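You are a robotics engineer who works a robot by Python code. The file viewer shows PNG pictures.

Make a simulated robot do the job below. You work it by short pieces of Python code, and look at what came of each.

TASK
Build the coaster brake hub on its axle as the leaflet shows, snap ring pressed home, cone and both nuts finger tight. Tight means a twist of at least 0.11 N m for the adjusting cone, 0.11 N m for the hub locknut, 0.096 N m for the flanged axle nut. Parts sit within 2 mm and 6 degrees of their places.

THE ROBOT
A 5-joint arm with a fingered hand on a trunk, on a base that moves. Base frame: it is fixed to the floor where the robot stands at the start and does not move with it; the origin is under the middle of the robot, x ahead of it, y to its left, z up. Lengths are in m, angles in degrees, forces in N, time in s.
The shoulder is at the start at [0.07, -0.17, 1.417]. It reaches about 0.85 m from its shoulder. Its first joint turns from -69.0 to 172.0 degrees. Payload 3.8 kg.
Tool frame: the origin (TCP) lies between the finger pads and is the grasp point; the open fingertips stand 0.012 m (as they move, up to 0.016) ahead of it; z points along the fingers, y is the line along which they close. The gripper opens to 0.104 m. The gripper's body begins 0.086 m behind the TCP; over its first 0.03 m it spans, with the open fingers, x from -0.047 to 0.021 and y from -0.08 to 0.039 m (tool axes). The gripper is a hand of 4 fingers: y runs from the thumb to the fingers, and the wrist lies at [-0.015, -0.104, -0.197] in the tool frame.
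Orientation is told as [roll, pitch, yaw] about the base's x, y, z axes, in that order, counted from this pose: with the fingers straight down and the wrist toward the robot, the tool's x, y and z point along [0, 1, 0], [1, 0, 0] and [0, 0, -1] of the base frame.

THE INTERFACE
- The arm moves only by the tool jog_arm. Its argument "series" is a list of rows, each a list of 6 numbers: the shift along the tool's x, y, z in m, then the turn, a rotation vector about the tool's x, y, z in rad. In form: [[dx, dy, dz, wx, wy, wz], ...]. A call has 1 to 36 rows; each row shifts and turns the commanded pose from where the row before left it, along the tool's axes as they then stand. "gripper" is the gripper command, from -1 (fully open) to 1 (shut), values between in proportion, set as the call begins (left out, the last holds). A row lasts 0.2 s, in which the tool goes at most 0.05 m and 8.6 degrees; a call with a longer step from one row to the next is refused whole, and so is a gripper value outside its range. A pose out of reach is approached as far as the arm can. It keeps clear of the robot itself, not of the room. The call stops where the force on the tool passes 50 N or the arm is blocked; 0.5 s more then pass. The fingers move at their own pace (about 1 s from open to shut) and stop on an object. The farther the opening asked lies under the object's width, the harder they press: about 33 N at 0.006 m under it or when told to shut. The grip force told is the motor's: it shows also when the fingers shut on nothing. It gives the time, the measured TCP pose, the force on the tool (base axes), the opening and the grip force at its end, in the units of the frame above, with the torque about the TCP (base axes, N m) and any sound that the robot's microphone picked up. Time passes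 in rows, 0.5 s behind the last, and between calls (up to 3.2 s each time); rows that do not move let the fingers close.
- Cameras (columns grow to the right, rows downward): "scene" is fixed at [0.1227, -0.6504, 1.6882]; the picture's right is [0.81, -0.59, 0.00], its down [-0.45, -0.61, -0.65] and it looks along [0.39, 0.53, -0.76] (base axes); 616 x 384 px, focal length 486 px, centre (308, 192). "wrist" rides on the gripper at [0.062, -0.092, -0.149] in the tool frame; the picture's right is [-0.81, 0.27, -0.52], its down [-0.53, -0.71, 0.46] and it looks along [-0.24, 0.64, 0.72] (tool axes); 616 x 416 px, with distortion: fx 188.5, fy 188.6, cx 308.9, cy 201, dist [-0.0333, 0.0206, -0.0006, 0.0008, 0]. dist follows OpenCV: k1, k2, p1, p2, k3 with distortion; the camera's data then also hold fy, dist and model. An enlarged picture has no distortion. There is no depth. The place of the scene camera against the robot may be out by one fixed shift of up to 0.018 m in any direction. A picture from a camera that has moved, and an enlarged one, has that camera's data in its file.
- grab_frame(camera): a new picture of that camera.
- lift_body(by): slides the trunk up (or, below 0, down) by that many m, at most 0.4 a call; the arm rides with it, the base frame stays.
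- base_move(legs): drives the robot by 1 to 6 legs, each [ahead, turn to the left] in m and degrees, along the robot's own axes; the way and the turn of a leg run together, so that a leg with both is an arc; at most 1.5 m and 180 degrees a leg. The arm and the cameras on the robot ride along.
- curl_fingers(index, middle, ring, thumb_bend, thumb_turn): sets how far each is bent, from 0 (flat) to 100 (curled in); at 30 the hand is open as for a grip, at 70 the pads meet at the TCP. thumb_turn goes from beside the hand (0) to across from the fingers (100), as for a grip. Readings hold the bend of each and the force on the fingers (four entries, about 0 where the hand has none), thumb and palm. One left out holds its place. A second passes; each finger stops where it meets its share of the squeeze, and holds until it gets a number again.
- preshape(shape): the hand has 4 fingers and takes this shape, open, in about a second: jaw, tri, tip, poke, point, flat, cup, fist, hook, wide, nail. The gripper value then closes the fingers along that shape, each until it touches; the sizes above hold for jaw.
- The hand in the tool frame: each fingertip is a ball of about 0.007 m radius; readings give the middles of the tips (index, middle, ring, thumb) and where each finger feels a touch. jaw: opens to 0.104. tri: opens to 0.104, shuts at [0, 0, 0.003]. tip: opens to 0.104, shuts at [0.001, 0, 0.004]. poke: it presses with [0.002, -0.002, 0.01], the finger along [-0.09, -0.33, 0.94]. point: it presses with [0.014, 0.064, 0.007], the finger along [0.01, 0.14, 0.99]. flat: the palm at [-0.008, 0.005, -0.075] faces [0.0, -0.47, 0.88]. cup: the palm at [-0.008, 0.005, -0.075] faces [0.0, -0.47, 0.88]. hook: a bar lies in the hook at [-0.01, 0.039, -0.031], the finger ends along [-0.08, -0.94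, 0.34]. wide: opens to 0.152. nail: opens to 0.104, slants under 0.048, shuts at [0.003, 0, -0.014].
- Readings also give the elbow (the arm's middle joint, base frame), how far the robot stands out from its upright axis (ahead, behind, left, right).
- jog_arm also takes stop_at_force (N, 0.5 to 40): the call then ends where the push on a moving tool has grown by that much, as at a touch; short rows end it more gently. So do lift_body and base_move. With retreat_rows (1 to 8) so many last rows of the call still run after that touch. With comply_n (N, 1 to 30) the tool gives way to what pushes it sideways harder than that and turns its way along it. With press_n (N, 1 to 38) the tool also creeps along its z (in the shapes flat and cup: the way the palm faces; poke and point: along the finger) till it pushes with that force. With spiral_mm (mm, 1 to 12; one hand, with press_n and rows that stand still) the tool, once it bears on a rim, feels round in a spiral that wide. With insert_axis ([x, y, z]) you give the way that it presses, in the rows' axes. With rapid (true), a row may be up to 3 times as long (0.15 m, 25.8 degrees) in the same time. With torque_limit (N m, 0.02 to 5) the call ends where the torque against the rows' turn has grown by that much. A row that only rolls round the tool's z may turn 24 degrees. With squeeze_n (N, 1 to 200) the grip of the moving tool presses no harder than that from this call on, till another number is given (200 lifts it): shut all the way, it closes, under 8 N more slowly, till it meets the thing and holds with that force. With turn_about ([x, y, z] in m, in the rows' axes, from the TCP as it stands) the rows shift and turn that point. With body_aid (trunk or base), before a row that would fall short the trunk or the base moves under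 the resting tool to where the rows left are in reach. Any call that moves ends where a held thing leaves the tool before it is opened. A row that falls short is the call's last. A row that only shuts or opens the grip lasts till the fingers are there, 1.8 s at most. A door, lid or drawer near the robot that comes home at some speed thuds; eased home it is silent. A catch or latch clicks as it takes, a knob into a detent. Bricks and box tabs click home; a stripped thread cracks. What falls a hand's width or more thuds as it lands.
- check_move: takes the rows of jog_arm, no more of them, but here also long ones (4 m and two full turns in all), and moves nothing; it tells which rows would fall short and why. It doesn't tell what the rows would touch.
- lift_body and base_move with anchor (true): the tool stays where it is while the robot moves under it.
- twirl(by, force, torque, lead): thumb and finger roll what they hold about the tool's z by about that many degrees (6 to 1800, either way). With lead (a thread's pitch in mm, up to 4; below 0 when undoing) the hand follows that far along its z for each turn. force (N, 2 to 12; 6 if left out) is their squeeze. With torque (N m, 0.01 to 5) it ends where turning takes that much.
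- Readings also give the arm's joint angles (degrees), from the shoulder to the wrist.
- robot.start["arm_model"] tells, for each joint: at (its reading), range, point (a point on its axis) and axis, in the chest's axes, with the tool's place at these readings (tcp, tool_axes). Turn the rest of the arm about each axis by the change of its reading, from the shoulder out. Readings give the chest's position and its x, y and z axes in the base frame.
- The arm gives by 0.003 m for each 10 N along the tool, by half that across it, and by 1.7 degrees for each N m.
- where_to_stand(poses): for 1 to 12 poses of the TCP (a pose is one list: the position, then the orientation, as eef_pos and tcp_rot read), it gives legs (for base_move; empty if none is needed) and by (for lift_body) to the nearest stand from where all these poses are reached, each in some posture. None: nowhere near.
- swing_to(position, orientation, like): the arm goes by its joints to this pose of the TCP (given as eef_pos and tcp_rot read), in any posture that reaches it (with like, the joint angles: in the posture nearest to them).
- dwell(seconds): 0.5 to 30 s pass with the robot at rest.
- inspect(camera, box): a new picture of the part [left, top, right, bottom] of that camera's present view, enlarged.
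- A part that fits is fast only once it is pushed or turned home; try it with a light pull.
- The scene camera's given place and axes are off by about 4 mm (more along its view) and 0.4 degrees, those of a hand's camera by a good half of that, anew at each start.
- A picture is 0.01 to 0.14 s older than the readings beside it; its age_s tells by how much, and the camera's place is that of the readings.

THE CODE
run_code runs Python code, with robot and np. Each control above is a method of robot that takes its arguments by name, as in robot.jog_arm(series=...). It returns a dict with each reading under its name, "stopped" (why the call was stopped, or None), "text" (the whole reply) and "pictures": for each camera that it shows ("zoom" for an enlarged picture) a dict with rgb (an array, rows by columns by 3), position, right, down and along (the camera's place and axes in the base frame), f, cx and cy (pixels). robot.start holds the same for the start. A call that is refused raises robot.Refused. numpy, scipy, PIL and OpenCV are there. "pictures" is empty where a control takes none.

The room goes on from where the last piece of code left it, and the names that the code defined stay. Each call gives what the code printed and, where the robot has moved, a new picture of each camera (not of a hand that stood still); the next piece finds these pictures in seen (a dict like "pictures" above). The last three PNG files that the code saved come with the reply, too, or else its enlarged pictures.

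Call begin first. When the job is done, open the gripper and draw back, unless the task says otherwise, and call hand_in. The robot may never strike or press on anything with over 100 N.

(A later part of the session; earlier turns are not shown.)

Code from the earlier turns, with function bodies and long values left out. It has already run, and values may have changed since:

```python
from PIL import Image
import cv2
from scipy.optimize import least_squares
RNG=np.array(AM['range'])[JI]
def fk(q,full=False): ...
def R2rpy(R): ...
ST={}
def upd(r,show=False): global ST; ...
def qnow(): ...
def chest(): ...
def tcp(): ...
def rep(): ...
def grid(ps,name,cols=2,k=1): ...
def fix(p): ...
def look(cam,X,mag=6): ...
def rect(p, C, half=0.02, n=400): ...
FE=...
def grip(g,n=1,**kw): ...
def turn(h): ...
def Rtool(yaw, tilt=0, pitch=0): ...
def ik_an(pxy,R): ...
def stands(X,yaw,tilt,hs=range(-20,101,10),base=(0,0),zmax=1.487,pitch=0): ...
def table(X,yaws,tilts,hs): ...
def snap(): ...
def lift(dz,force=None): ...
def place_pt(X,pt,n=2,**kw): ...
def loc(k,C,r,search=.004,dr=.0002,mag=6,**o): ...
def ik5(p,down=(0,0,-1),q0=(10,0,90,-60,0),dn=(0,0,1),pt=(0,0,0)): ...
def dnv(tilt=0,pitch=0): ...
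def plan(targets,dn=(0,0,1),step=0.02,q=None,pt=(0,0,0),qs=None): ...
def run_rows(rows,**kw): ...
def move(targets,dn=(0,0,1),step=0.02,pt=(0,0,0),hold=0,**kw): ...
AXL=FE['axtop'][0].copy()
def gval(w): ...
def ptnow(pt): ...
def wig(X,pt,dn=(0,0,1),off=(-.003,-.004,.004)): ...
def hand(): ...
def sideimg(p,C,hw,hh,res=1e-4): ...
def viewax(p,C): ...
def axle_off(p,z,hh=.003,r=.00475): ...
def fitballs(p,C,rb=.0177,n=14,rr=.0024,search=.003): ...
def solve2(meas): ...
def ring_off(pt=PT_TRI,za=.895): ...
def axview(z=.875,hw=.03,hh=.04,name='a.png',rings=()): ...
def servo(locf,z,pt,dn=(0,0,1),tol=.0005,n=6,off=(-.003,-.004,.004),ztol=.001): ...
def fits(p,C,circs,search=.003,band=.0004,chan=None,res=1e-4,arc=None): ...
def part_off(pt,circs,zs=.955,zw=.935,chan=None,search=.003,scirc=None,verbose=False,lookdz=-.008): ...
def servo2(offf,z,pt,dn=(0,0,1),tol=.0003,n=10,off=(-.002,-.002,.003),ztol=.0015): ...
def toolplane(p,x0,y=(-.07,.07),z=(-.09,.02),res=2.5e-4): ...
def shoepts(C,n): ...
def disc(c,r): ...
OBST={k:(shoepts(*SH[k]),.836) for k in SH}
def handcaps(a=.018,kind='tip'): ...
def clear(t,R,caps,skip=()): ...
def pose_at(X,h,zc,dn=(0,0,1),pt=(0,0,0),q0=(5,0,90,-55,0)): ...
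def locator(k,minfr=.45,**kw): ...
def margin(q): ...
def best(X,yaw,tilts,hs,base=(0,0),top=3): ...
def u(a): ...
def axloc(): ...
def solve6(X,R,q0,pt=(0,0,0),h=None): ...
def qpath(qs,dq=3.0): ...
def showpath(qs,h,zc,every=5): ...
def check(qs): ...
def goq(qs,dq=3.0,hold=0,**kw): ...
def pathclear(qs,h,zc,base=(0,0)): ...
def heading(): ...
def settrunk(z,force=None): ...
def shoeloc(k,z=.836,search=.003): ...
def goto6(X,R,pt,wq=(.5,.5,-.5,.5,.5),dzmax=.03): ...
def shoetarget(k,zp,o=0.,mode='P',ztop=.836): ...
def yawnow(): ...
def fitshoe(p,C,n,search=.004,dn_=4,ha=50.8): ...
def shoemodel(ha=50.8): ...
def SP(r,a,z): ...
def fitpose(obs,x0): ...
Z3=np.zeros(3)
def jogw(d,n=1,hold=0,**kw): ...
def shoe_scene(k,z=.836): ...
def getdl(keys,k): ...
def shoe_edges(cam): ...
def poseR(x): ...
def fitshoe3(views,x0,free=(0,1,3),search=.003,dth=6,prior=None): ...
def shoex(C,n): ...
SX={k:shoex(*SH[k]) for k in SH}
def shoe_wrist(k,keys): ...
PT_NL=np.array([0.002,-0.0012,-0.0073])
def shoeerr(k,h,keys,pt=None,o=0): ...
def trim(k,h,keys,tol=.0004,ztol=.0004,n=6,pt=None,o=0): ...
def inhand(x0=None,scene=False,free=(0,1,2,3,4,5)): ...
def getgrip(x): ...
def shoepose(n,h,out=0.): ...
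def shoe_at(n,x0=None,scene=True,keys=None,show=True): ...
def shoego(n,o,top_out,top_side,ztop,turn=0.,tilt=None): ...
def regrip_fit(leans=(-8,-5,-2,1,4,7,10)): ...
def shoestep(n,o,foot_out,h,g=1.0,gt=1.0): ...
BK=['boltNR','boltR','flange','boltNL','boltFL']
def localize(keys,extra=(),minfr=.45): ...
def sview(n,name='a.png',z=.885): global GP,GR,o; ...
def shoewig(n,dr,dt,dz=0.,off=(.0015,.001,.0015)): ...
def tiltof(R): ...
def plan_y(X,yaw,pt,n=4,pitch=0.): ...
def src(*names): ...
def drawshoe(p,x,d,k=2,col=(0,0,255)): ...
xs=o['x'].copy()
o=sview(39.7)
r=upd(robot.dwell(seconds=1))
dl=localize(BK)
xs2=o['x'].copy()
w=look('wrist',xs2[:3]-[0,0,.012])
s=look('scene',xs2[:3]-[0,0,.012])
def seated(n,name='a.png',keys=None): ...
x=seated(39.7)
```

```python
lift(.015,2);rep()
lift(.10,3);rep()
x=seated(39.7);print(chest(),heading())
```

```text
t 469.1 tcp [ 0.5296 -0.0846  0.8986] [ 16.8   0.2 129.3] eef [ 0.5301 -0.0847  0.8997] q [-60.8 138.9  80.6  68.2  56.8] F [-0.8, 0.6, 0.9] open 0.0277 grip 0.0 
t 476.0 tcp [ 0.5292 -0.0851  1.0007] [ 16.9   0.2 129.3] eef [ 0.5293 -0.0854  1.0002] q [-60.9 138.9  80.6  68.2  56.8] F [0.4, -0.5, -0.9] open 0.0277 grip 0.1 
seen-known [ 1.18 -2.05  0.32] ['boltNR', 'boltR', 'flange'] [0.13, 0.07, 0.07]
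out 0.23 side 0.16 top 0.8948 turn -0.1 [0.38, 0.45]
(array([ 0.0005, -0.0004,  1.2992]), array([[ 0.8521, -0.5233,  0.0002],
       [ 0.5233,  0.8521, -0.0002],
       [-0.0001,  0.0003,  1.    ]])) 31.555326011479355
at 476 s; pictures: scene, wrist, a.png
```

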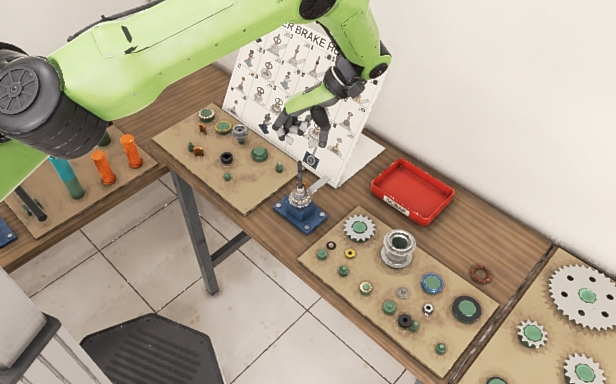

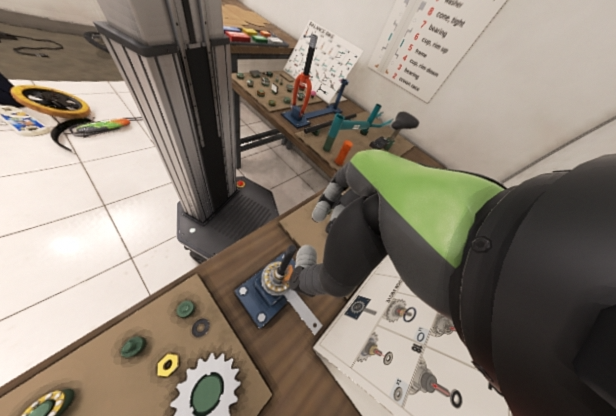

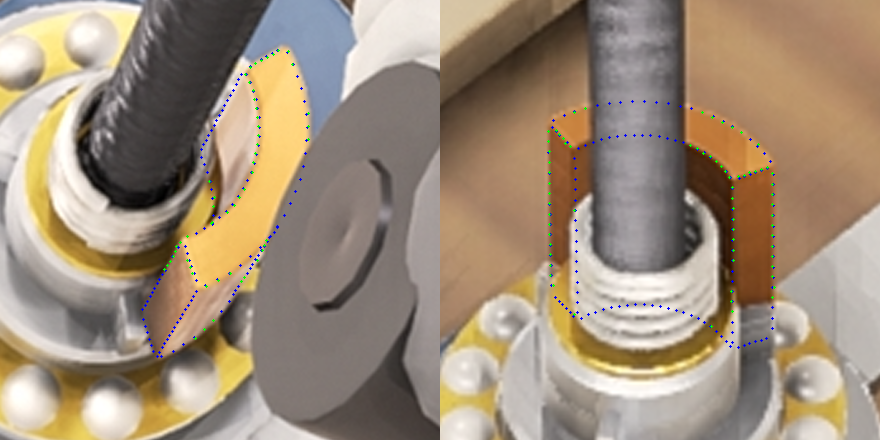

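```python
del OBST['shoeC']
vis=[]
for k in ('shoeA','shoeB'):
    s=look('scene',SX[k][:3]-[0,0,.012]);x=fitshoe3([(s,Z3)],SX[k].copy(),search=.002,dth=3);print(k,x,(x-SX[k])[:3]*1e3,np.degrees(x[3]),fitshoe3.fr);vis+=fitshoe3.vis
grid(vis,'a.png')
for k in ('shoeA','shoeB'):
    yw=np.degrees(SX[k][3])+90;X=SX[k][:3]-[0,0,.003]-Rtool(yw)@PT_NL
    print(k,yw,X,clear(X,Rtool(yw),handcaps(.02),skip=(k,)));best(X,yw,[0,10],range(20,91,5))
for n,bs in((159.7,[(0,0),(-.05,0),(-.1,0),(-.15,0)]),(279.7,[(0,0)])):
  for b in bs:
    yw=(n+90+180)%360-180;print(n,b);X=np.r_[AXL[:2]+.0105*u(n)[:2],.892]-Rtool(yw,12)@PT_NL
    best(X,yw,[10,15],range(-30,101,3),base=b,top=2)
```

```text
shoeA [0.47   0.2712 0.836  0.3217 0.     0.    ] [0.1395 0.5932 0.    ] 18.429387986940796 [0.66]
shoeB [0.421  0.2013 0.836  0.9691 0.     0.    ] [0.2051 0.1828 0.    ] 55.52629744755881 [0.71]
shoeA 107.49014847237021 [0.4714 0.2724 0.8257] [(np.float64(3.5), 'board'), (np.float64(9.4), 'spacer'), (np.float64(20.1), 'ret1'), (np.float64(39.8), 'driver')]
   tilt 0 [(21.0, 65, 1.145, [-45, 121, 112, 7, 88], [0.51, 0.0, 1.25]), (16.0, 70, 1.195, [-50, 111, 109, 4, 82], [0.52, 0.01, 1.25]), (15.0, 60, 1.07, [-37, 132, 113, 13, 97], [0.48, -0.01, 1.23])]
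   tilt 10 [(22.0, 65, 1.122, [-44, 122, 105, 22, 96], [0.51, 0.0, 1.23]), (16.0, 70, 1.179, [-50, 113, 102, 19, 89], [0.52, 0.02, 1.24]), (14.0, 60, 1.02, [-33, 133, 106, 31, 106], [0.47, -0.02, 1.2])]
shoeB 146.0113284111727 [0.4209 0.2034 0.8257] [(np.float64(-1.1), 'peg3'), (np.float64(3.5), 'board'), (np.float64(25.0), 'clutch'), (np.float64(44.5), 'driver')]
   tilt 0 [(17.0, 60, 1.14, [-48, 130, 113, 29, 58], [0.5, 0.0, 1.26]), (10.0, 65, 1.197, [-56, 122, 110, 25, 52], [0.51, 0.02, 1.27]), (8.0, 55, 1.004, [-29, 139, 114, 43, 71], [0.45, -0.04, 1.21])]
   tilt 10 [(12.0, 60, 1.104, [-47, 135, 107, 42, 68], [0.49, 0.02, 1.25]), (10.0, 65, 1.175, [-56, 127, 104, 37, 62], [0.51, 0.05, 1.27]), (4.0, 70, 1.219, [-62, 120, 101, 34, 58], [0.51, 0.06, 1.27])]
159.7 (0, 0)
   tilt 10 [(1.0, 45, 1.432, [-1, 25, 86, -114, 152], [0.29, -0.16, 1.13])]
   tilt 15 [(2.0, 48, 1.433, [-6, 27, 89, -113, 159], [0.29, -0.16, 1.13])]
159.7 (-0.05, 0)
   tilt 10 [(4.0, 45, 1.429, [6, 27, 76, -111, 148], [0.27, -0.14, 1.13])]
   tilt 15 [(7.0, 48, 1.437, [2, 29, 78, -108, 155], [0.27, -0.14, 1.14])]
159.7 (-0.1, 0)
   tilt 10 [(17.0, 48, 1.462, [15, 29, 54, -98, 147], [0.27, -0.09, 1.18]), (4.0, 45, 1.398, [14, 30, 69, -111, 144], [0.26, -0.12, 1.12])]
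   tilt 15 [(9.0, 48, 1.419, [10, 31, 69, -106, 150], [0.26, -0.12, 1.14])]
159.7 (-0.15, 0)
   tilt 10 [(25.0, 51, 1.452, [24, 33, 36, -90, 143], [0.26, -0.06, 1.2]), (14.0, 48, 1.407, [22, 33, 51, -101, 141], [0.25, -0.09, 1.16])]
   tilt 15 [(23.0, 54, 1.469, [20, 34, 36, -85, 149], [0.25, -0.05, 1.21]), (19.0, 51, 1.432, [18, 34, 50, -96, 148], [0.25, -0.08, 1.17])]
279.7 (0, 0)
   tilt 10 [(24.0, 48, 1.443, [-42, 51, 97, -26, 86], [0.29, -0.33, 1.26]), (19.0, 45, 1.392, [-47, 62, 107, -32, 96], [0.31, -0.35, 1.26])]
   tilt 15 [(24.0, 48, 1.449, [-42, 51, 93, -19, 89], [0.29, -0.33, 1.27]), (21.0, 45, 1.406, [-45, 59, 102, -24, 95], [0.3, -0.35, 1.26])]
at 476 s; pictures: a.png
```

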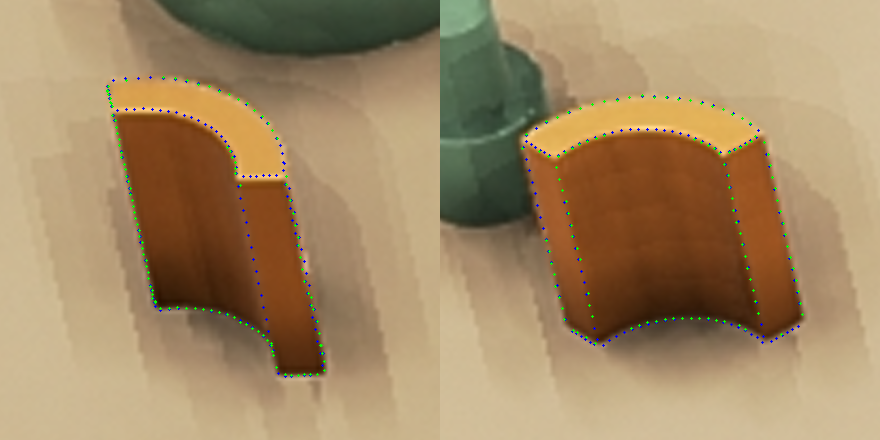

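```python
p=dict(seen['wrist']) if 'wrist' in seen else None
r=robot.grab_frame(camera='wrist');p=dict(r['pictures']['wrist']);p['cam']='wrist';p['tcp']=tcp();p=fix(p)
n=700;half=1.4;im=rect(p,np.array([-.5,0,0.]),half,n).copy()
def px(x,y): return (int((half-y)/2/half*n),int((half-(x+.5))/2/half*n))
for x in np.arange(-1.5,.9,.5): cv2.line(im,px(x,-1.4),px(x,1.4),(0,0,255),1);cv2.putText(im,'%.1f'%x,px(x,1.38),0,.5,(255,0,0),1)
for y in np.arange(-1,1.1,.5): cv2.line(im,px(-1.9,y),px(.9,y),(0,0,255),1);cv2.putText(im,'%.1f'%y,px(.85,y),0,.5,(255,0,0),1)
Image.fromarray(im).save('a.png')
print({k:v for k,v in ST.items() if k not in('pictures','text')})
```

```text
{'stopped': None, 'time': 476.0, 'eef_pos': [0.5293, -0.0854, 1.0002], 'tcp_rot': [16.9, 0.2, 129.4], 'ft_force': [0.4, -0.5, -0.9], 'ft_torque': [0.0, 0.0, -0.01], 'opening': 0.0277, 'grip_force': 0.1, 'shape': 'nail', 'bend': [71.0, 93.0, 95.0, 50.0, 100.0], 'finger forces': [0.0, 0.1, 0.0, 0.1, 0.0, 0.1], 'fingertips': [[0.0021, 0.0208, -0.0131], [-0.0085, -0.0022, -0.0469], [-0.0251, -0.007, -0.0563], [0.0012, -0.0235, -0.0145]], 'joint angles': [-60.9, 138.9, 0.0, 80.6, 0.0, 68.2, 56.8], 'elbow': [0.4686, -0.1713, 1.3981], 'trunk travel left (down, up)': [-0.752, 0.188], 'robot x, y, heading': [-0.0009, 0.0039, 31.5], 'stands out': [0.552, 0.272, 0.309, 0.503], 'chest position': [0.0005, -0.0004, 1.2992], 'chest axes': [[0.8521, 0.5233, -0.0001], [-0.5233, 0.8521, 0.0003], [0.0002, -0.0002, 1.0]]}
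at 476 s; pictures: a.png
```

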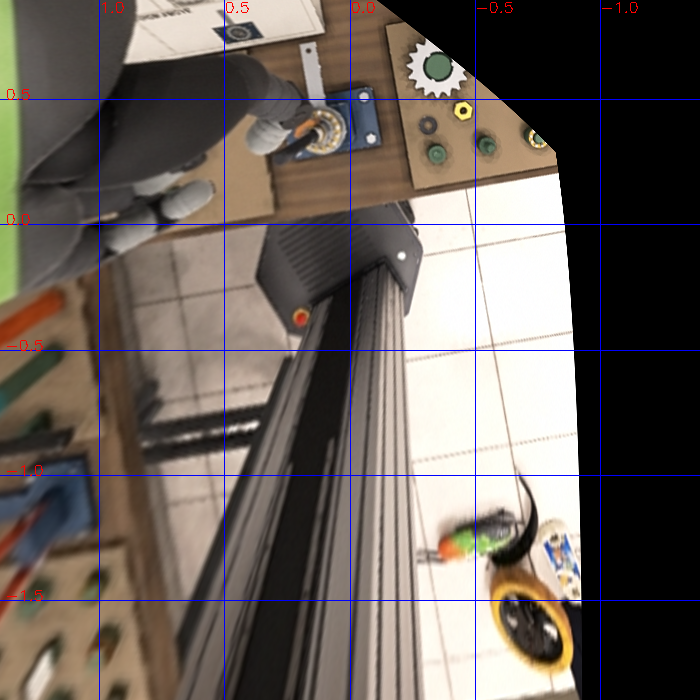

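```python
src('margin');print(RNG)
n=159.7;yw=-110.3
for hb in (0,15,30,45):
  for d in (.1,.15,.2):
    b=(-d*np.cos(np.radians(hb)),-d*np.sin(np.radians(hb)));print(hb,d,np.round(b,3))
    X=np.r_[AXL[:2]+.0105*u(n)[:2],.892]-Rtool(yw,12)@PT_NL
    best(X,yw,[12],range(20,101,2),base=b,top=2)
```

```text
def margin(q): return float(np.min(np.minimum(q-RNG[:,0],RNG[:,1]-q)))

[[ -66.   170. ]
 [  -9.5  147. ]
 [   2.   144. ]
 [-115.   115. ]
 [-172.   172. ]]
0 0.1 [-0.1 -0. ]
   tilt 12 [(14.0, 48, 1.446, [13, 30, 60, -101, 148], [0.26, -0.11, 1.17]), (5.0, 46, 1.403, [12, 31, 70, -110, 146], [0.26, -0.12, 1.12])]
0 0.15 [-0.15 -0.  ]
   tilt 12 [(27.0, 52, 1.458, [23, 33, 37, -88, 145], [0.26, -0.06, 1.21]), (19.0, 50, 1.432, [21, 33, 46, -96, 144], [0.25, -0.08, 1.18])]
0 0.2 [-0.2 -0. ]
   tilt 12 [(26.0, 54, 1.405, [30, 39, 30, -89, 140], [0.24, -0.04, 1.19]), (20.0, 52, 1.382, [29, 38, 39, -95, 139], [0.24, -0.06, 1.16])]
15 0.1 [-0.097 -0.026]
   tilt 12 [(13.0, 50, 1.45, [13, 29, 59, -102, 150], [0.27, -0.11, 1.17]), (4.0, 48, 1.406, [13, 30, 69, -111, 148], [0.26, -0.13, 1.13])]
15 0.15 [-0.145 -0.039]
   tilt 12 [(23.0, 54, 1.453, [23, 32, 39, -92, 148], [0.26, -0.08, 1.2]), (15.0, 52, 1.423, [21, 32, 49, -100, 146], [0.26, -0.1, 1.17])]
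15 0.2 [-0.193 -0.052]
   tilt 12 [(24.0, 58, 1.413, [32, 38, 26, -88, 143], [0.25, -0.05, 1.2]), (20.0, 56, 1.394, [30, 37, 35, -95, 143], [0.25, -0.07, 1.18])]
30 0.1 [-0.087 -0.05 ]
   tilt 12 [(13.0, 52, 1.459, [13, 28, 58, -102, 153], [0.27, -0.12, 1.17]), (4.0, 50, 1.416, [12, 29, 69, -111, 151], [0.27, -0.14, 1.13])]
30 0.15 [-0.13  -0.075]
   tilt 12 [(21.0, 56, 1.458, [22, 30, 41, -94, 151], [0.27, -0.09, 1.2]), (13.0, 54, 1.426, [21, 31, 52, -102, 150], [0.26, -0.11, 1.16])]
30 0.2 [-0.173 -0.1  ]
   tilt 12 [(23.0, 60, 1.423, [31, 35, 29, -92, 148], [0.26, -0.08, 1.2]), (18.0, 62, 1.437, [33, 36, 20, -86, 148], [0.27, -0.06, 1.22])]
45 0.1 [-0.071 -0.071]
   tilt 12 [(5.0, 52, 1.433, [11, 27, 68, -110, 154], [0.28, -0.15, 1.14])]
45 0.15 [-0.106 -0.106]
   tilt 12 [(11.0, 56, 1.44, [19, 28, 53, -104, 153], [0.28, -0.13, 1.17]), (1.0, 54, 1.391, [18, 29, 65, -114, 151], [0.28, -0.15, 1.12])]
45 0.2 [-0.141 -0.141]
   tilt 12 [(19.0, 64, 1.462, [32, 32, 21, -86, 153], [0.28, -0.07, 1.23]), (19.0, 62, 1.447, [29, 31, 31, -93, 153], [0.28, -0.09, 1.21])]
at 476 s; pictures: none, as the robot has not moved
```

```python
k='shoeA';yw=np.degrees(SX[k][3])+90.4;X=SX[k][:3]-[0,0,.003]
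qA,zA,e=solve6(X,Rtool(yw),[-45,121,112,7,88],PT_NL,h=65);print(qA,zA,e)
for h in (32,40,50,60,65): print(h,pathclear([qnow()],h,1.299))
print(pathclear([qnow(),qA],65,1.299));print(pathclear([qA],65,zA));print(check([qA]))
```

```text
[-45.417  121.0148 111.6468   6.9345  87.8342] 1.1443604509776275 1.137963122849909e-14
32 leaflet 0.131 axle 0.007 lowest z 0.981 max tilt 17
40 leaflet 0.108 axle 0.072 lowest z 0.981 max tilt 17
50 leaflet 0.099 axle 0.156 lowest z 0.981 max tilt 17
60 leaflet 0.102 axle 0.245 lowest z 0.981 max tilt 17
65 leaflet 0.110 axle 0.291 lowest z 0.981 max tilt 17
leaflet 0.110 axle 0.258 lowest z 0.953 max tilt 17
leaflet 0.083 axle 0.188 lowest z 0.806 max tilt 0
every row is in reach
at 476 s; pictures: scene, wrist
```

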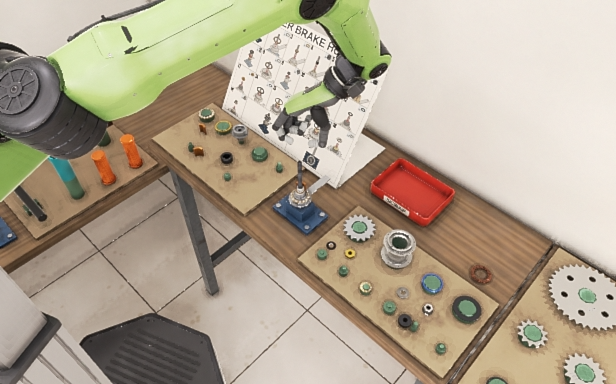

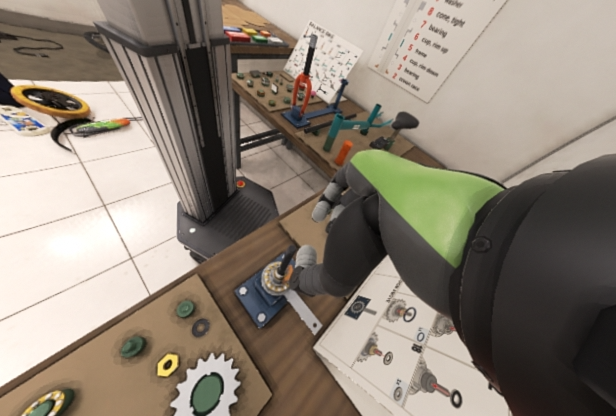

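```python
lift(.03);turn(65)
qA,zA,e=solve6(X,Rtool(yw),qA,PT_NL);print(qA,zA,e)
goq([qA],hold=1);grip(gval(.032),1);settrunk(zA+.04,3);rep();hand()
KEYS=['driver','ret1','ret2']
print(FE['ret1'],FE['ret2'])
shoeerr('shoeA',.02,KEYS);grid(fitshoe3.vis+[shoe_wrist.w],'a.png')
```

```text
chest [ 0.0002 -0.0001  1.3287] heading 65.33 [-0.0026, -0.0016, 65.1]
[-45.8521 120.3741 111.4916   6.6539  87.3445] 1.1485203995639408 5.381277698133355e-15
t 493.7 tcp [0.4722 0.2717 0.8629] [ -0.1   0.1 107.7] eef [0.4724 0.2716 0.8628] q [-45.9 120.4 111.5   6.5  87.4] F [-1.1, 0.1, 0.0] open 0.031 grip 0.1 
nail open 0.031 bend [70.0, 93.0, 95.0, 50.0, 100.0] tips [[0.0018, 0.0222, -0.0131], [-0.0085, -0.0022, -0.0469], [-0.0251, -0.007, -0.0563], [0.0016, -0.0235, -0.015]] ff [0.1, 0.0, 0.0, 0.1, 0.0, 0.0] grip 0.1 touch None
[array([0.5065, 0.318 , 0.8289]), 0.0134, {'chan': (0, 1, 0), 'pol': -1}] [array([0.5423, 0.1109, 0.8289]), 0.0134, {'chan': (0, 1, 0), 'pol': -1}]
seen-known [ 1.07 -2.29 -0.6 ] ['driver', 'ret1'] [0.27, 0.09, 0.23]
err world [  0.51  -1.37 -14.83] tool [-0.06 -1.44 14.84] yaw 1.02 fit [0.64]
at 494 s; pictures: scene, wrist, a.png
```

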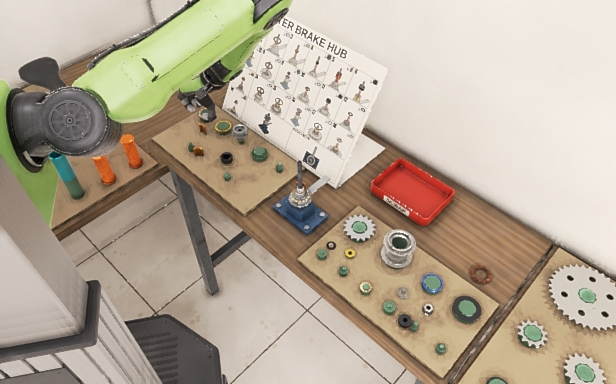

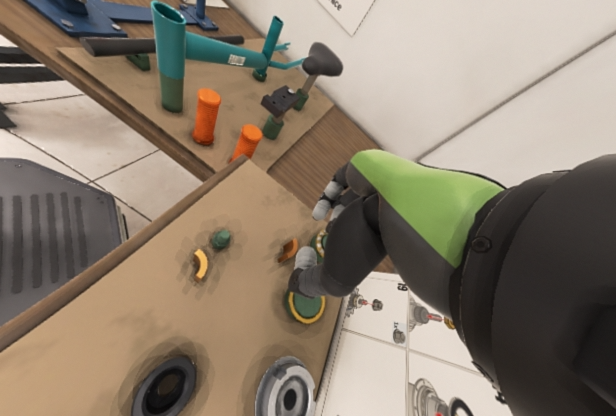

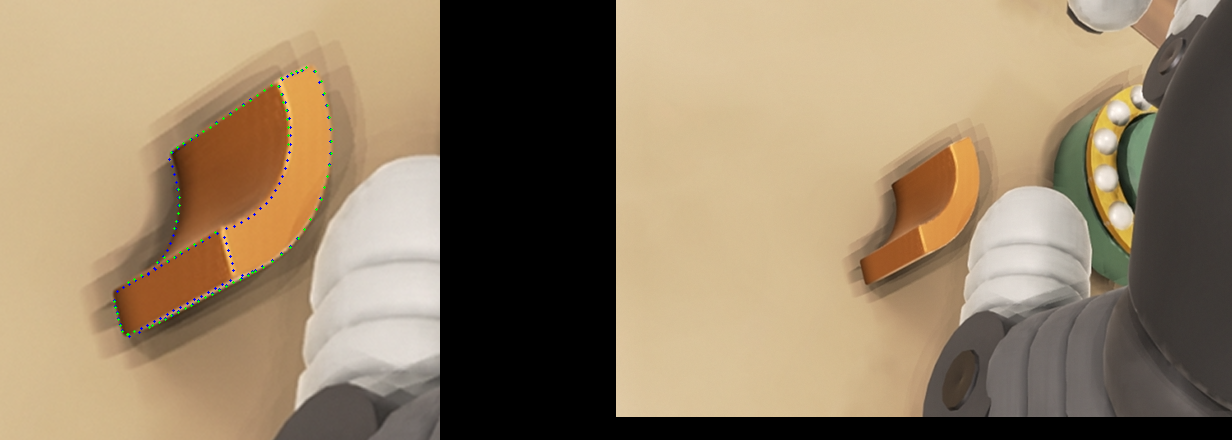

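```python
FE['clutch'][0]=np.array([.4675,.1443,.8268]);KEYS=['driver','clutch','ret1']
X,e,yw=shoeerr('shoeA',.006,KEYS)
goto6(X,Rtool(yw),PT_NL)
trim('shoeA',.006,KEYS,pt=np.array([.002,-.0016,-.0073]));rep();grid(fitshoe3.vis+[shoe_wrist.w],'a.png')
```

```text
seen-known [ 1.3  -2.24 -0.63] ['driver', 'clutch'] [0.15, 0.23, 0.18]
err world [  0.52  -1.36 -28.86] tool [-0.04 -1.42 28.86] yaw 0.99 fit [0.65]
seen-known [ 0.42 -2.33  0.22] ['driver', 'clutch'] [0.17, 0.19, 0.23]
err world [-0.17  0.8  -0.6 ] tool [-0.1   0.81  0.59] yaw -0.47 fit [0.66]
seen-known [ 1.7  -2.67 -0.27] ['driver', 'clutch'] [0.17, 0.25, 0.15]
err world [-0.2   0.17 -0.08] tool [0.14 0.23 0.08] yaw 0.0 fit [0.58]
t 497.8 tcp [0.4732 0.2702 0.8345] [  0.4  -0.3 108.2] eef [0.4726 0.2711 0.8345] q [-45.8 119.8 111.1   7.6  86.8] F [-0.2, -0.2, -0.2] open 0.031 grip 0.2
at 498 s; pictures: scene, wrist, a.png
```

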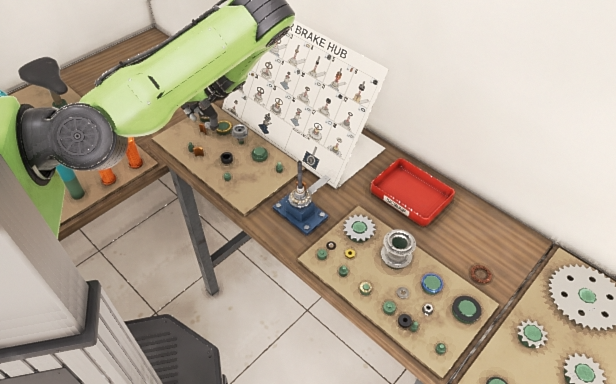

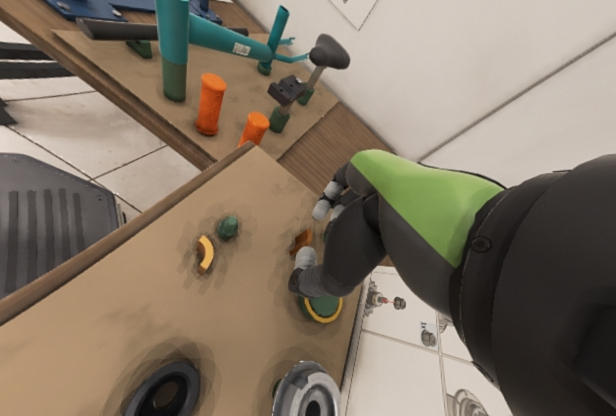

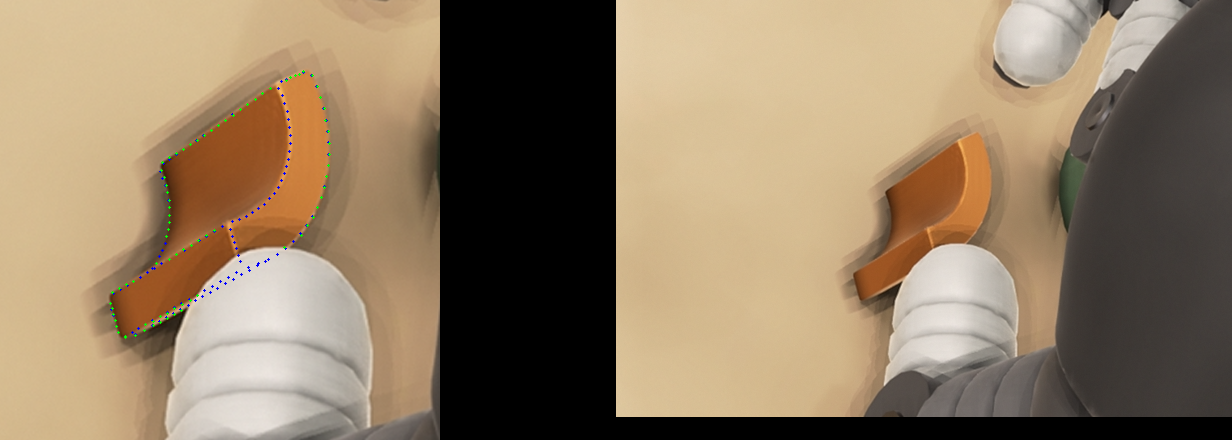

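```python
PT_NL2=np.array([.002,-.0016,-.0073])
lift(-.009,2)
trim('shoeA',-.003,KEYS,pt=PT_NL2,tol=.0005);rep()
s=look('scene',SX['shoeA'][:3]);grid(fitshoe3.vis+[shoe_wrist.w,s],'a.png')
```

```text
seen-known [ 0.4  -2.79  1.34] ['clutch', 'ret1'] [2.02, 0.75, 1.97]
err world [-0.59 -2.72  2.53] tool [ 1.43 -2.39 -2.53] yaw -0.67 fit [0.61]
seen-known [ 0.5  -2.28 -1.43] ['driver', 'clutch'] [0.12, 0.21, 0.21]
err world [ 1.13  2.77 -0.31] tool [-2.11  2.12  0.31] yaw -4.84 fit [0.59]
seen-known [-0.38 -2.1   0.2 ] ['driver', 'clutch', 'ret1'] [1.51, 0.45, 1.14, 2.36]
err world [-1.4  -1.57  0.99] tool [ 1.83 -1.03 -1.  ] yaw -1.12 fit [0.66]
seen-known [ 0.07 -2.36  0.42] ['driver', 'clutch', 'ret1'] [1.49, 1.04, 0.55, 1.93]
err world [-0.12 -0.45  2.04] tool [ 0.26 -0.37 -2.04] yaw -2.97 fit [0.6]
seen-known [ 0.61 -1.86  0.25] ['driver', 'clutch'] [0.16, 0.19, 0.26]
err world [-0.22  1.37 -2.3 ] tool [-0.27  1.36  2.31] yaw -2.74 fit [0.63]
seen-known [-0.01 -1.11  1.29] ['driver', 'clutch', 'ret1'] [0.85, 0.4, 1.18, 2.3]
err world [ 0.35 -0.19 -1.55] tool [-0.27 -0.29  1.55] yaw -0.62 fit [0.6]
seen-known [ 0.71 -2.27  2.78] ['clutch', 'ret1'] [1.94, 0.81, 1.99]
err world [-0.07 -2.24  2.6 ] tool [ 0.79 -2.1  -2.59] yaw -0.86 fit [0.56]
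t 504.0 tcp [0.471  0.2705 0.8259] [  0.1   0.1 108.9] eef [0.471  0.2713 0.8269] q [-46.  120.3 111.2   7.6  86.5] F [-0.9, 0.3, 0.7] open 0.031 grip 0.0
at 504 s; pictures: scene, wrist, a.png
```

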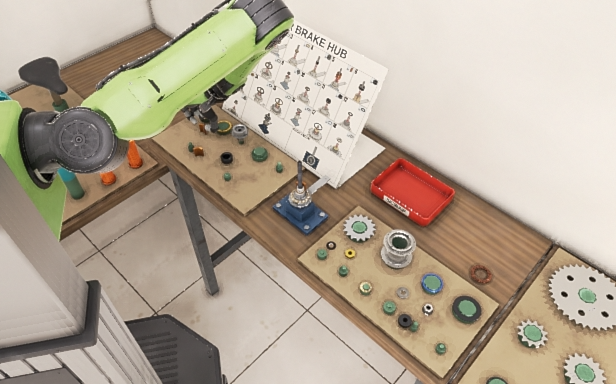

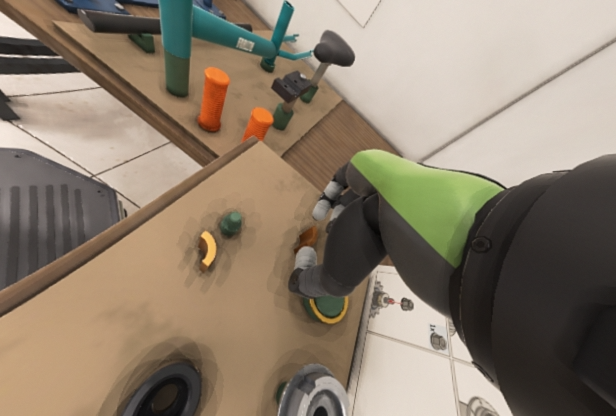

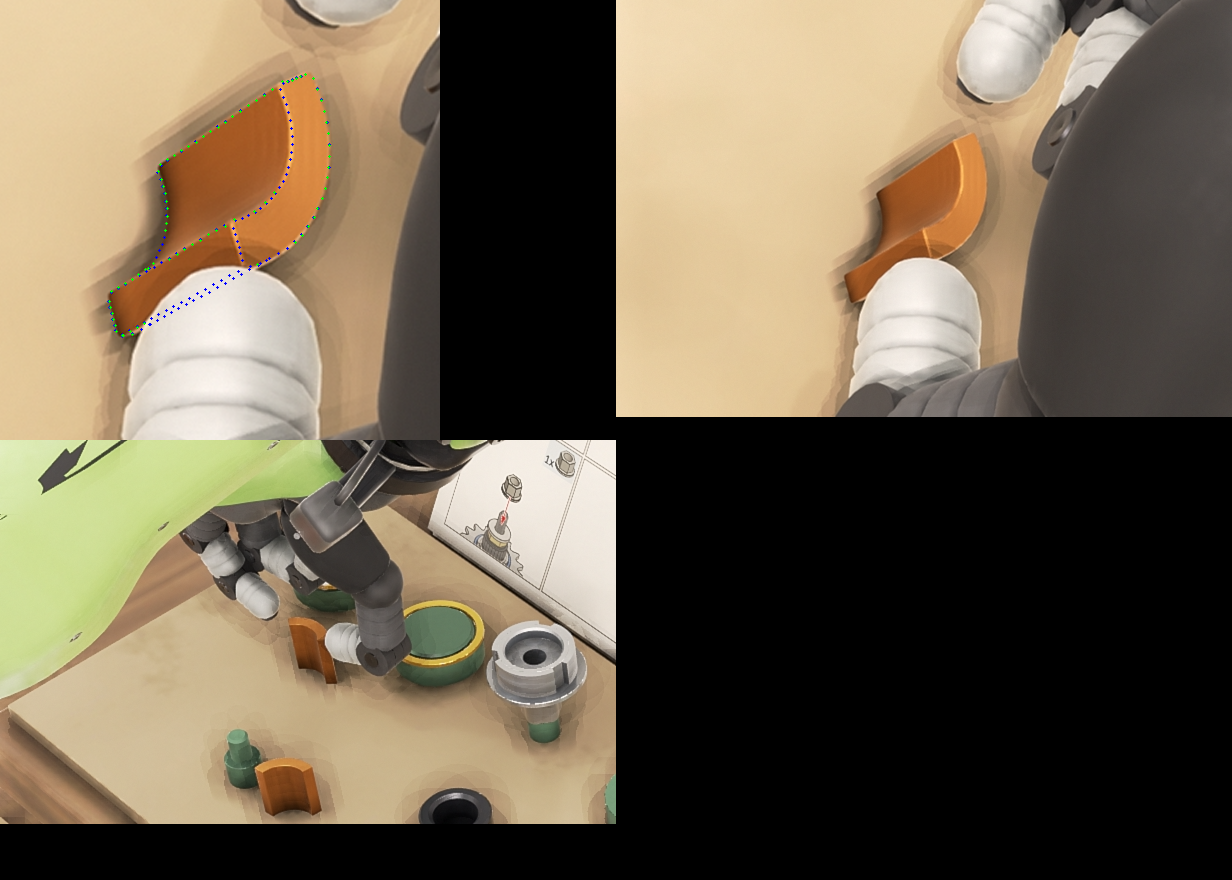

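```python
KEYS=['driver','clutch']
s=look('scene',SX['shoeA'][:3]-[0,0,.012]);x=fitshoe3([(s,Z3)],SX['shoeA'].copy(),search=.003,dth=6);print(x,(x-SX['shoeA'])[:3]*1e3,np.degrees(x[3]),fitshoe3.fr);v=list(fitshoe3.vis)
SX['shoeA']=x
def shoe_wrist(k,keys,other='shoeB'):
    x0=SX[k].copy();x0[:2]+=localize.last[:2];w=look('wrist',x0[:3]-[0,0,.01]);xw=fitshoe3([(w,Z3)],x0,search=.002,dth=3);fr,vis=fitshoe3.fr,fitshoe3.vis
    ex=[(SX[k][:3],xw[:3],w['position'])]
    if other and other!=k:
        x1=SX[other].copy();x1[:2]+=localize.last[:2];w1=look('wrist',x1[:3]-[0,0,.01]);x1=fitshoe3([(w1,Z3)],x1,search=.002,dth=0)
        if fitshoe3.fr[0]>.4: ex.append((SX[other][:3],x1[:3],w1['position']))
    fitshoe3.fr,fitshoe3.vis=fr,vis
    dl=localize(keys,ex);o=w['position'];xw[:3]=o+(xw[:3]-o)*(SX[k][2]+dl[2]-o[2])/(xw[2]-o[2]);shoe_wrist.w=w
    if fitshoe3.fr[0]<.4: raise RuntimeError('weak shoe fit')
    return xw
localize.last=np.array([.0005,-.002,0])
X,e,yw=shoeerr('shoeA',-.003,KEYS,PT_NL2);grid(v+fitshoe3.vis,'a.png')
```

```text
[0.47   0.2711 0.836  0.3221 0.     0.    ] [0.1071 0.4867 0.    ] 18.457657903463573 [0.58]
seen-known [ 0.6  -2.18 -0.86] ['clutch'] [0.23, 0.02, 0.24]
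err world [ 0.7   0.52 -1.04] tool [-0.83  0.26  1.04] yaw -0.75 fit [0.53]
at 504 s; pictures: a.png
```

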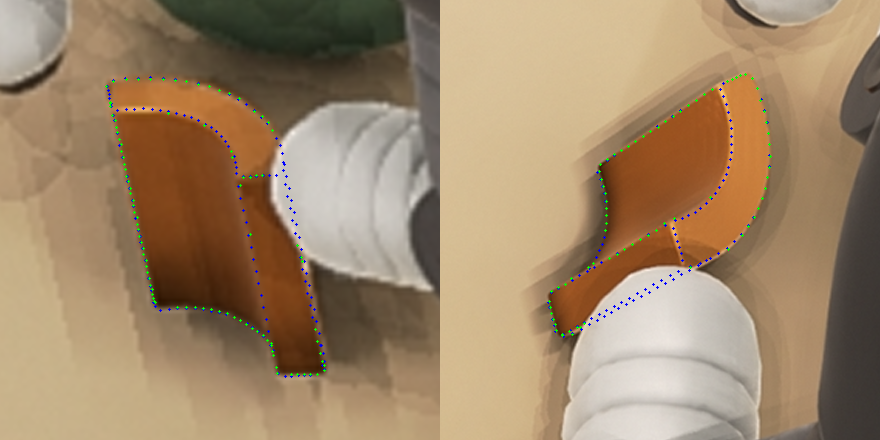

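```python
trim('shoeA',-.003,KEYS,pt=PT_NL2,tol=.00045,n=4);rep()
s=look('scene',SX['shoeA'][:3]);grid(fitshoe3.vis+[shoe_wrist.w,s],'a.png')
```

```text
seen-known [ 0.6  -2.15 -0.93] ['driver', 'clutch'] [0.19, 0.04, 0.05, 0.25]
err world [ 0.74  0.57 -1.11] tool [-0.89  0.3   1.1 ] yaw -0.77 fit [0.52]
seen-known [ 0.65 -2.45 -1.16] ['clutch'] [0.22, 0.04, 0.23]
err world [ 0.1  -0.18 -1.48] tool [-0.04 -0.2   1.48] yaw -0.22 fit [0.55]
seen-known [ 0.78 -2.05 -1.3 ] ['clutch'] [0.15, 0.05, 0.17]
err world [ 0.57 -0.16 -0.06] tool [-0.49 -0.33  0.06] yaw -0.41 fit [0.54]
seen-known [ 0.76 -2.35 -1.84] ['clutch'] [0.22, 0.29, 0.22]
err world [-0.3  -0.53 -0.24] tool [ 0.45 -0.41  0.24] yaw -0.64 fit [0.6]
seen-known [ 1.18 -2.   -1.45] ['driver', 'clutch'] [0.14, 0.11, 0.04, 0.17]
err world [-0.44  0.44 -0.5 ] tool [0.28 0.55 0.51] yaw -0.39 fit [0.61]
t 507.2 tcp [0.4728 0.2708 0.8248] [ -0.2  -0.5 108.3] eef [0.4737 0.2703 0.8252] q [-45.7 119.5 111.3   7.1  86.2] F [0.2, 0.0, 0.6] open 0.031 grip 0.0
at 507 s; pictures: scene, wrist, a.png
```

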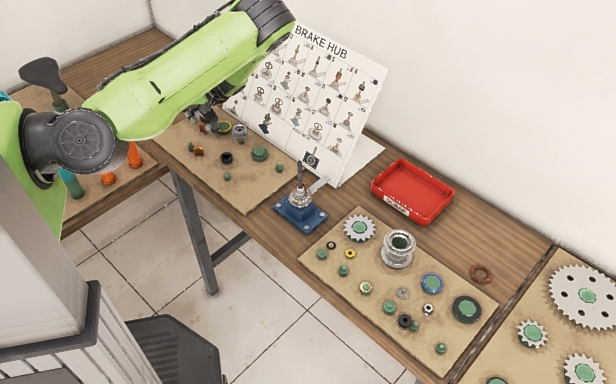

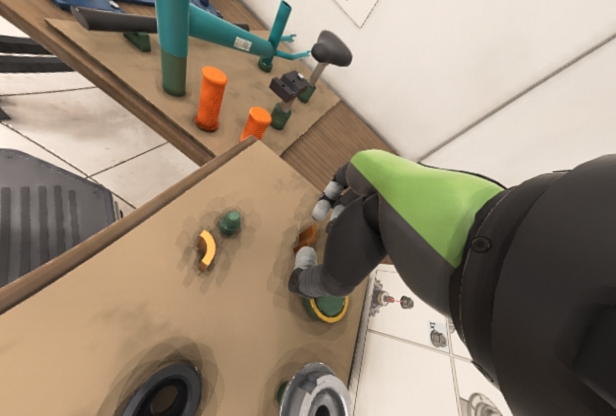

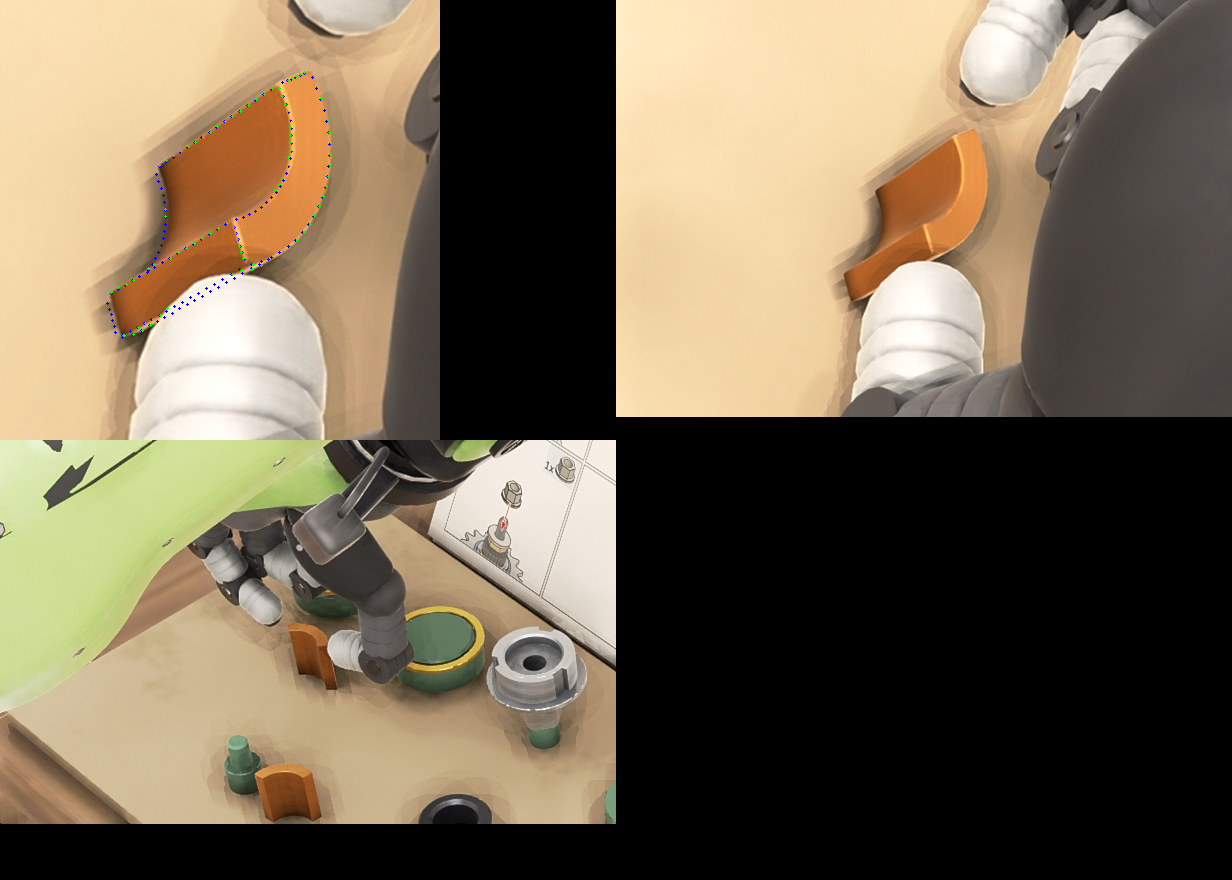

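```python
lift(-.0006)
grip(gval(.025),2,squeeze_n=4);hand();shoeerr('shoeA',-.003,KEYS,PT_NL2);v=list(fitshoe3.vis)
grip(1,3,squeeze_n=4);hand();rep()
x=inhand();s=look('scene',SX['shoeA'][:3]);grid(v+fitshoe3.vis+[s],'a.png')
```

```text
nail open 0.0252 bend [71.0, 93.0, 95.0, 50.0, 100.0] tips [[0.0025, 0.0183, -0.0144], [-0.0095, -0.0041, -0.0477], [-0.0244, -0.0072, -0.0557], [0.0014, -0.0211, -0.0149]] ff [0.0, 0.0, 0.1, 0.1, 0.0, 0.1] grip 0.2 touch None
seen-known [ 1.32 -1.86 -1.17] ['driver', 'clutch'] [0.15, 0.01, 0.1, 0.19]
err world [-0.26  0.33 -0.4 ] tool [0.14 0.39 0.4 ] yaw 0.14 fit [0.55]
nail open 0.0188 bend [72.0, 97.0, 99.0, 50.0, 100.0] tips [[0.003, 0.0161, -0.0124], [-0.0089, -0.0032, -0.0536], [-0.0259, -0.0071, -0.0605], [0.0031, -0.0177, -0.0147]] ff [4.2, 0.0, 0.0, 0.0, 4.2, 0.1] grip 3.6 touch [[0.0017, 0.0119, -0.008], None, None, [0.0029, -0.0121, -0.0067]]
t 510.0 tcp [0.4727 0.2711 0.825 ] [ -0.2  -0.5 108.4] eef [0.4735 0.2706 0.8256] q [-45.7 119.6 111.3   7.1  86.2] F [0.25, 0.2, 0.48] open 0.0188 grip 3.6 
shoe in tool [  3.31  -2.23 -10.94] turn -0.5 up in tool (deg) [ 0.1 -0.1] fit [0.59]
at 510 s; pictures: scene, wrist, a.png
```

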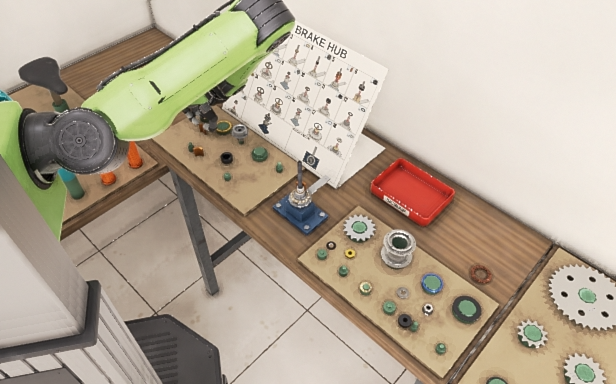

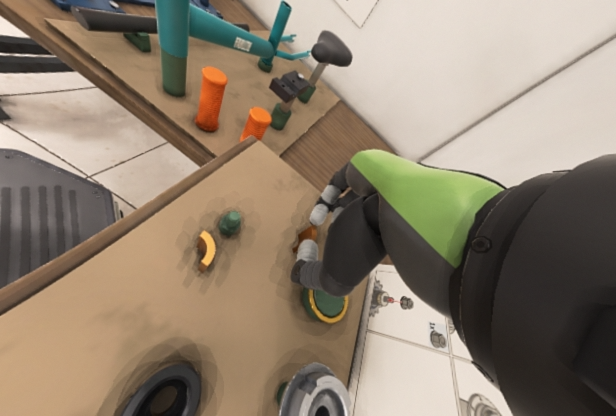

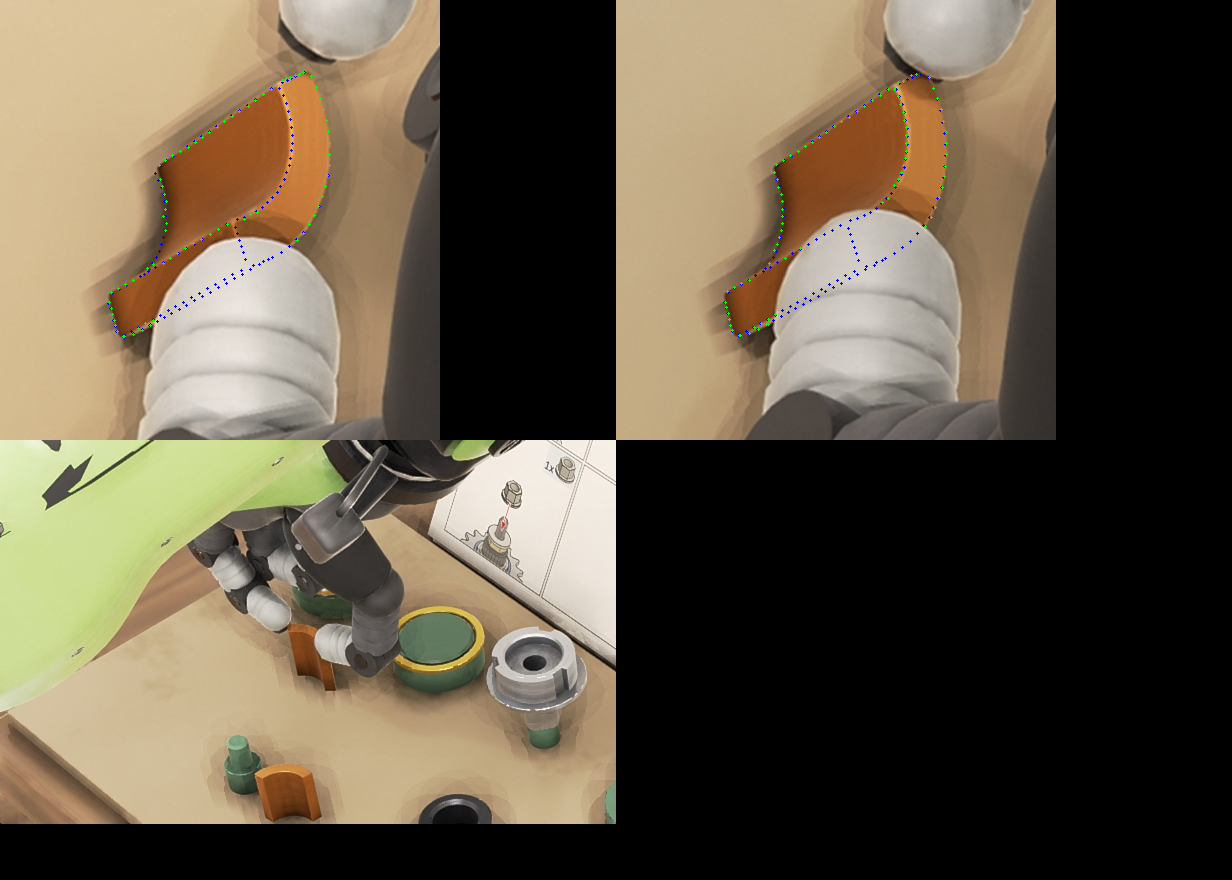

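```python
lift(.012,3);x=inhand();GP,GR=getgrip(x);hand();grid(fitshoe3.vis,'a.png')
def level_path(qs,n=6,tilt=0,w=1.0):
    out=[]
    for a,b in zip(qs[:-1],qs[1:]):
        for i in range(1,n+1):
            q0=np.array(a,float)+(np.array(b,float)-a)*i/n
            f=lambda q:np.r_[(q-q0)*.01,w*3*(fk(q)[1]@dnv(tilt)-[0,0,-1])]
            out.append(least_squares(f,np.clip(q0,RNG[:,0]+3.01,RNG[:,1]-3.01),bounds=(RNG[:,0]+3,RNG[:,1]-3)).x)
    return out
qCup=np.array([-25,38,117,-97,106.]);qM=np.array([-45,70,130,-55,98.]);qF=np.array([30,39,30,-89,140.])
for q in level_path([qnow(),qM,qCup,qF],4,5):
    p,R=fk(q);print(q.round(0),p.round(3),R2rpy(R).round(0),'r',np.hypot(*p[:2]).round(3),'az',np.degrees(np.arctan2(p[1],p[0])).round(0))
```

```text
shoe in tool [  3.06  -1.83 -10.36] turn -0.2 up in tool (deg) [-2.5  0. ] fit [0.62]
nail open 0.0181 bend [72.0, 98.0, 100.0, 50.0, 100.0] tips [[0.003, 0.0161, -0.0124], [-0.0089, -0.0038, -0.0551], [-0.0244, -0.0049, -0.0612], [0.0031, -0.0177, -0.0147]] ff [3.8, 0.1, 0.0, 0.0, 3.6, 0.0] grip 4.3 touch [[0.0012, 0.0122, -0.0083], None, None, [0.0018, -0.0123, -0.0069]]
[-51. 108. 117.  -7.  91.] [ 0.394 -0.321 -0.378] [ 5. -0. 25.] r 0.508 az -39.0
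[-52.  95. 121. -23.  93.] [ 0.361 -0.343 -0.411] [ 5. -0.  6.] r 0.499 az -44.0
[-52.  82. 125. -39.  95.] [ 0.328 -0.36  -0.432] [  5.  -0. -13.] r 0.487 az -48.0
[-49.  69. 129. -56.  98.] [ 0.301 -0.369 -0.44 ] [  5.  -0. -32.] r 0.476 az -51.0
[-45.  59. 127. -65. 100.] [ 0.288 -0.394 -0.459] [  5.  -0. -49.] r 0.488 az -54.0
[-38.  50. 124. -76. 102.] [ 0.285 -0.41  -0.472] [  5.  -0. -65.] r 0.499 az -55.0
[-30.  44. 121. -86. 104.] [ 0.293 -0.419 -0.476] [  5.  -0. -78.] r 0.511 az -55.0
[-23.  40. 118. -96. 107.] [ 0.305 -0.424 -0.472] [  5.   0. -90.] r 0.522 az -54.0
[-11.  36.  96. -94. 114.] [ 0.324 -0.481 -0.523] [   5.   -0. -109.] r 0.58 az -56.0
[  2.  34.  73. -93. 122.] [ 0.342 -0.524 -0.554] [   5.   -0. -127.] r 0.626 az -57.0
[ 16.  33.  51. -92. 129.] [ 0.355 -0.553 -0.563] [   5.   -0. -144.] r 0.657 az -57.0
[ 31.  34.  29. -90. 137.] [ 0.36  -0.569 -0.552] [   5.   -0. -161.] r 0.673 az -58.0
at 512 s; pictures: scene, wrist, a.png
```

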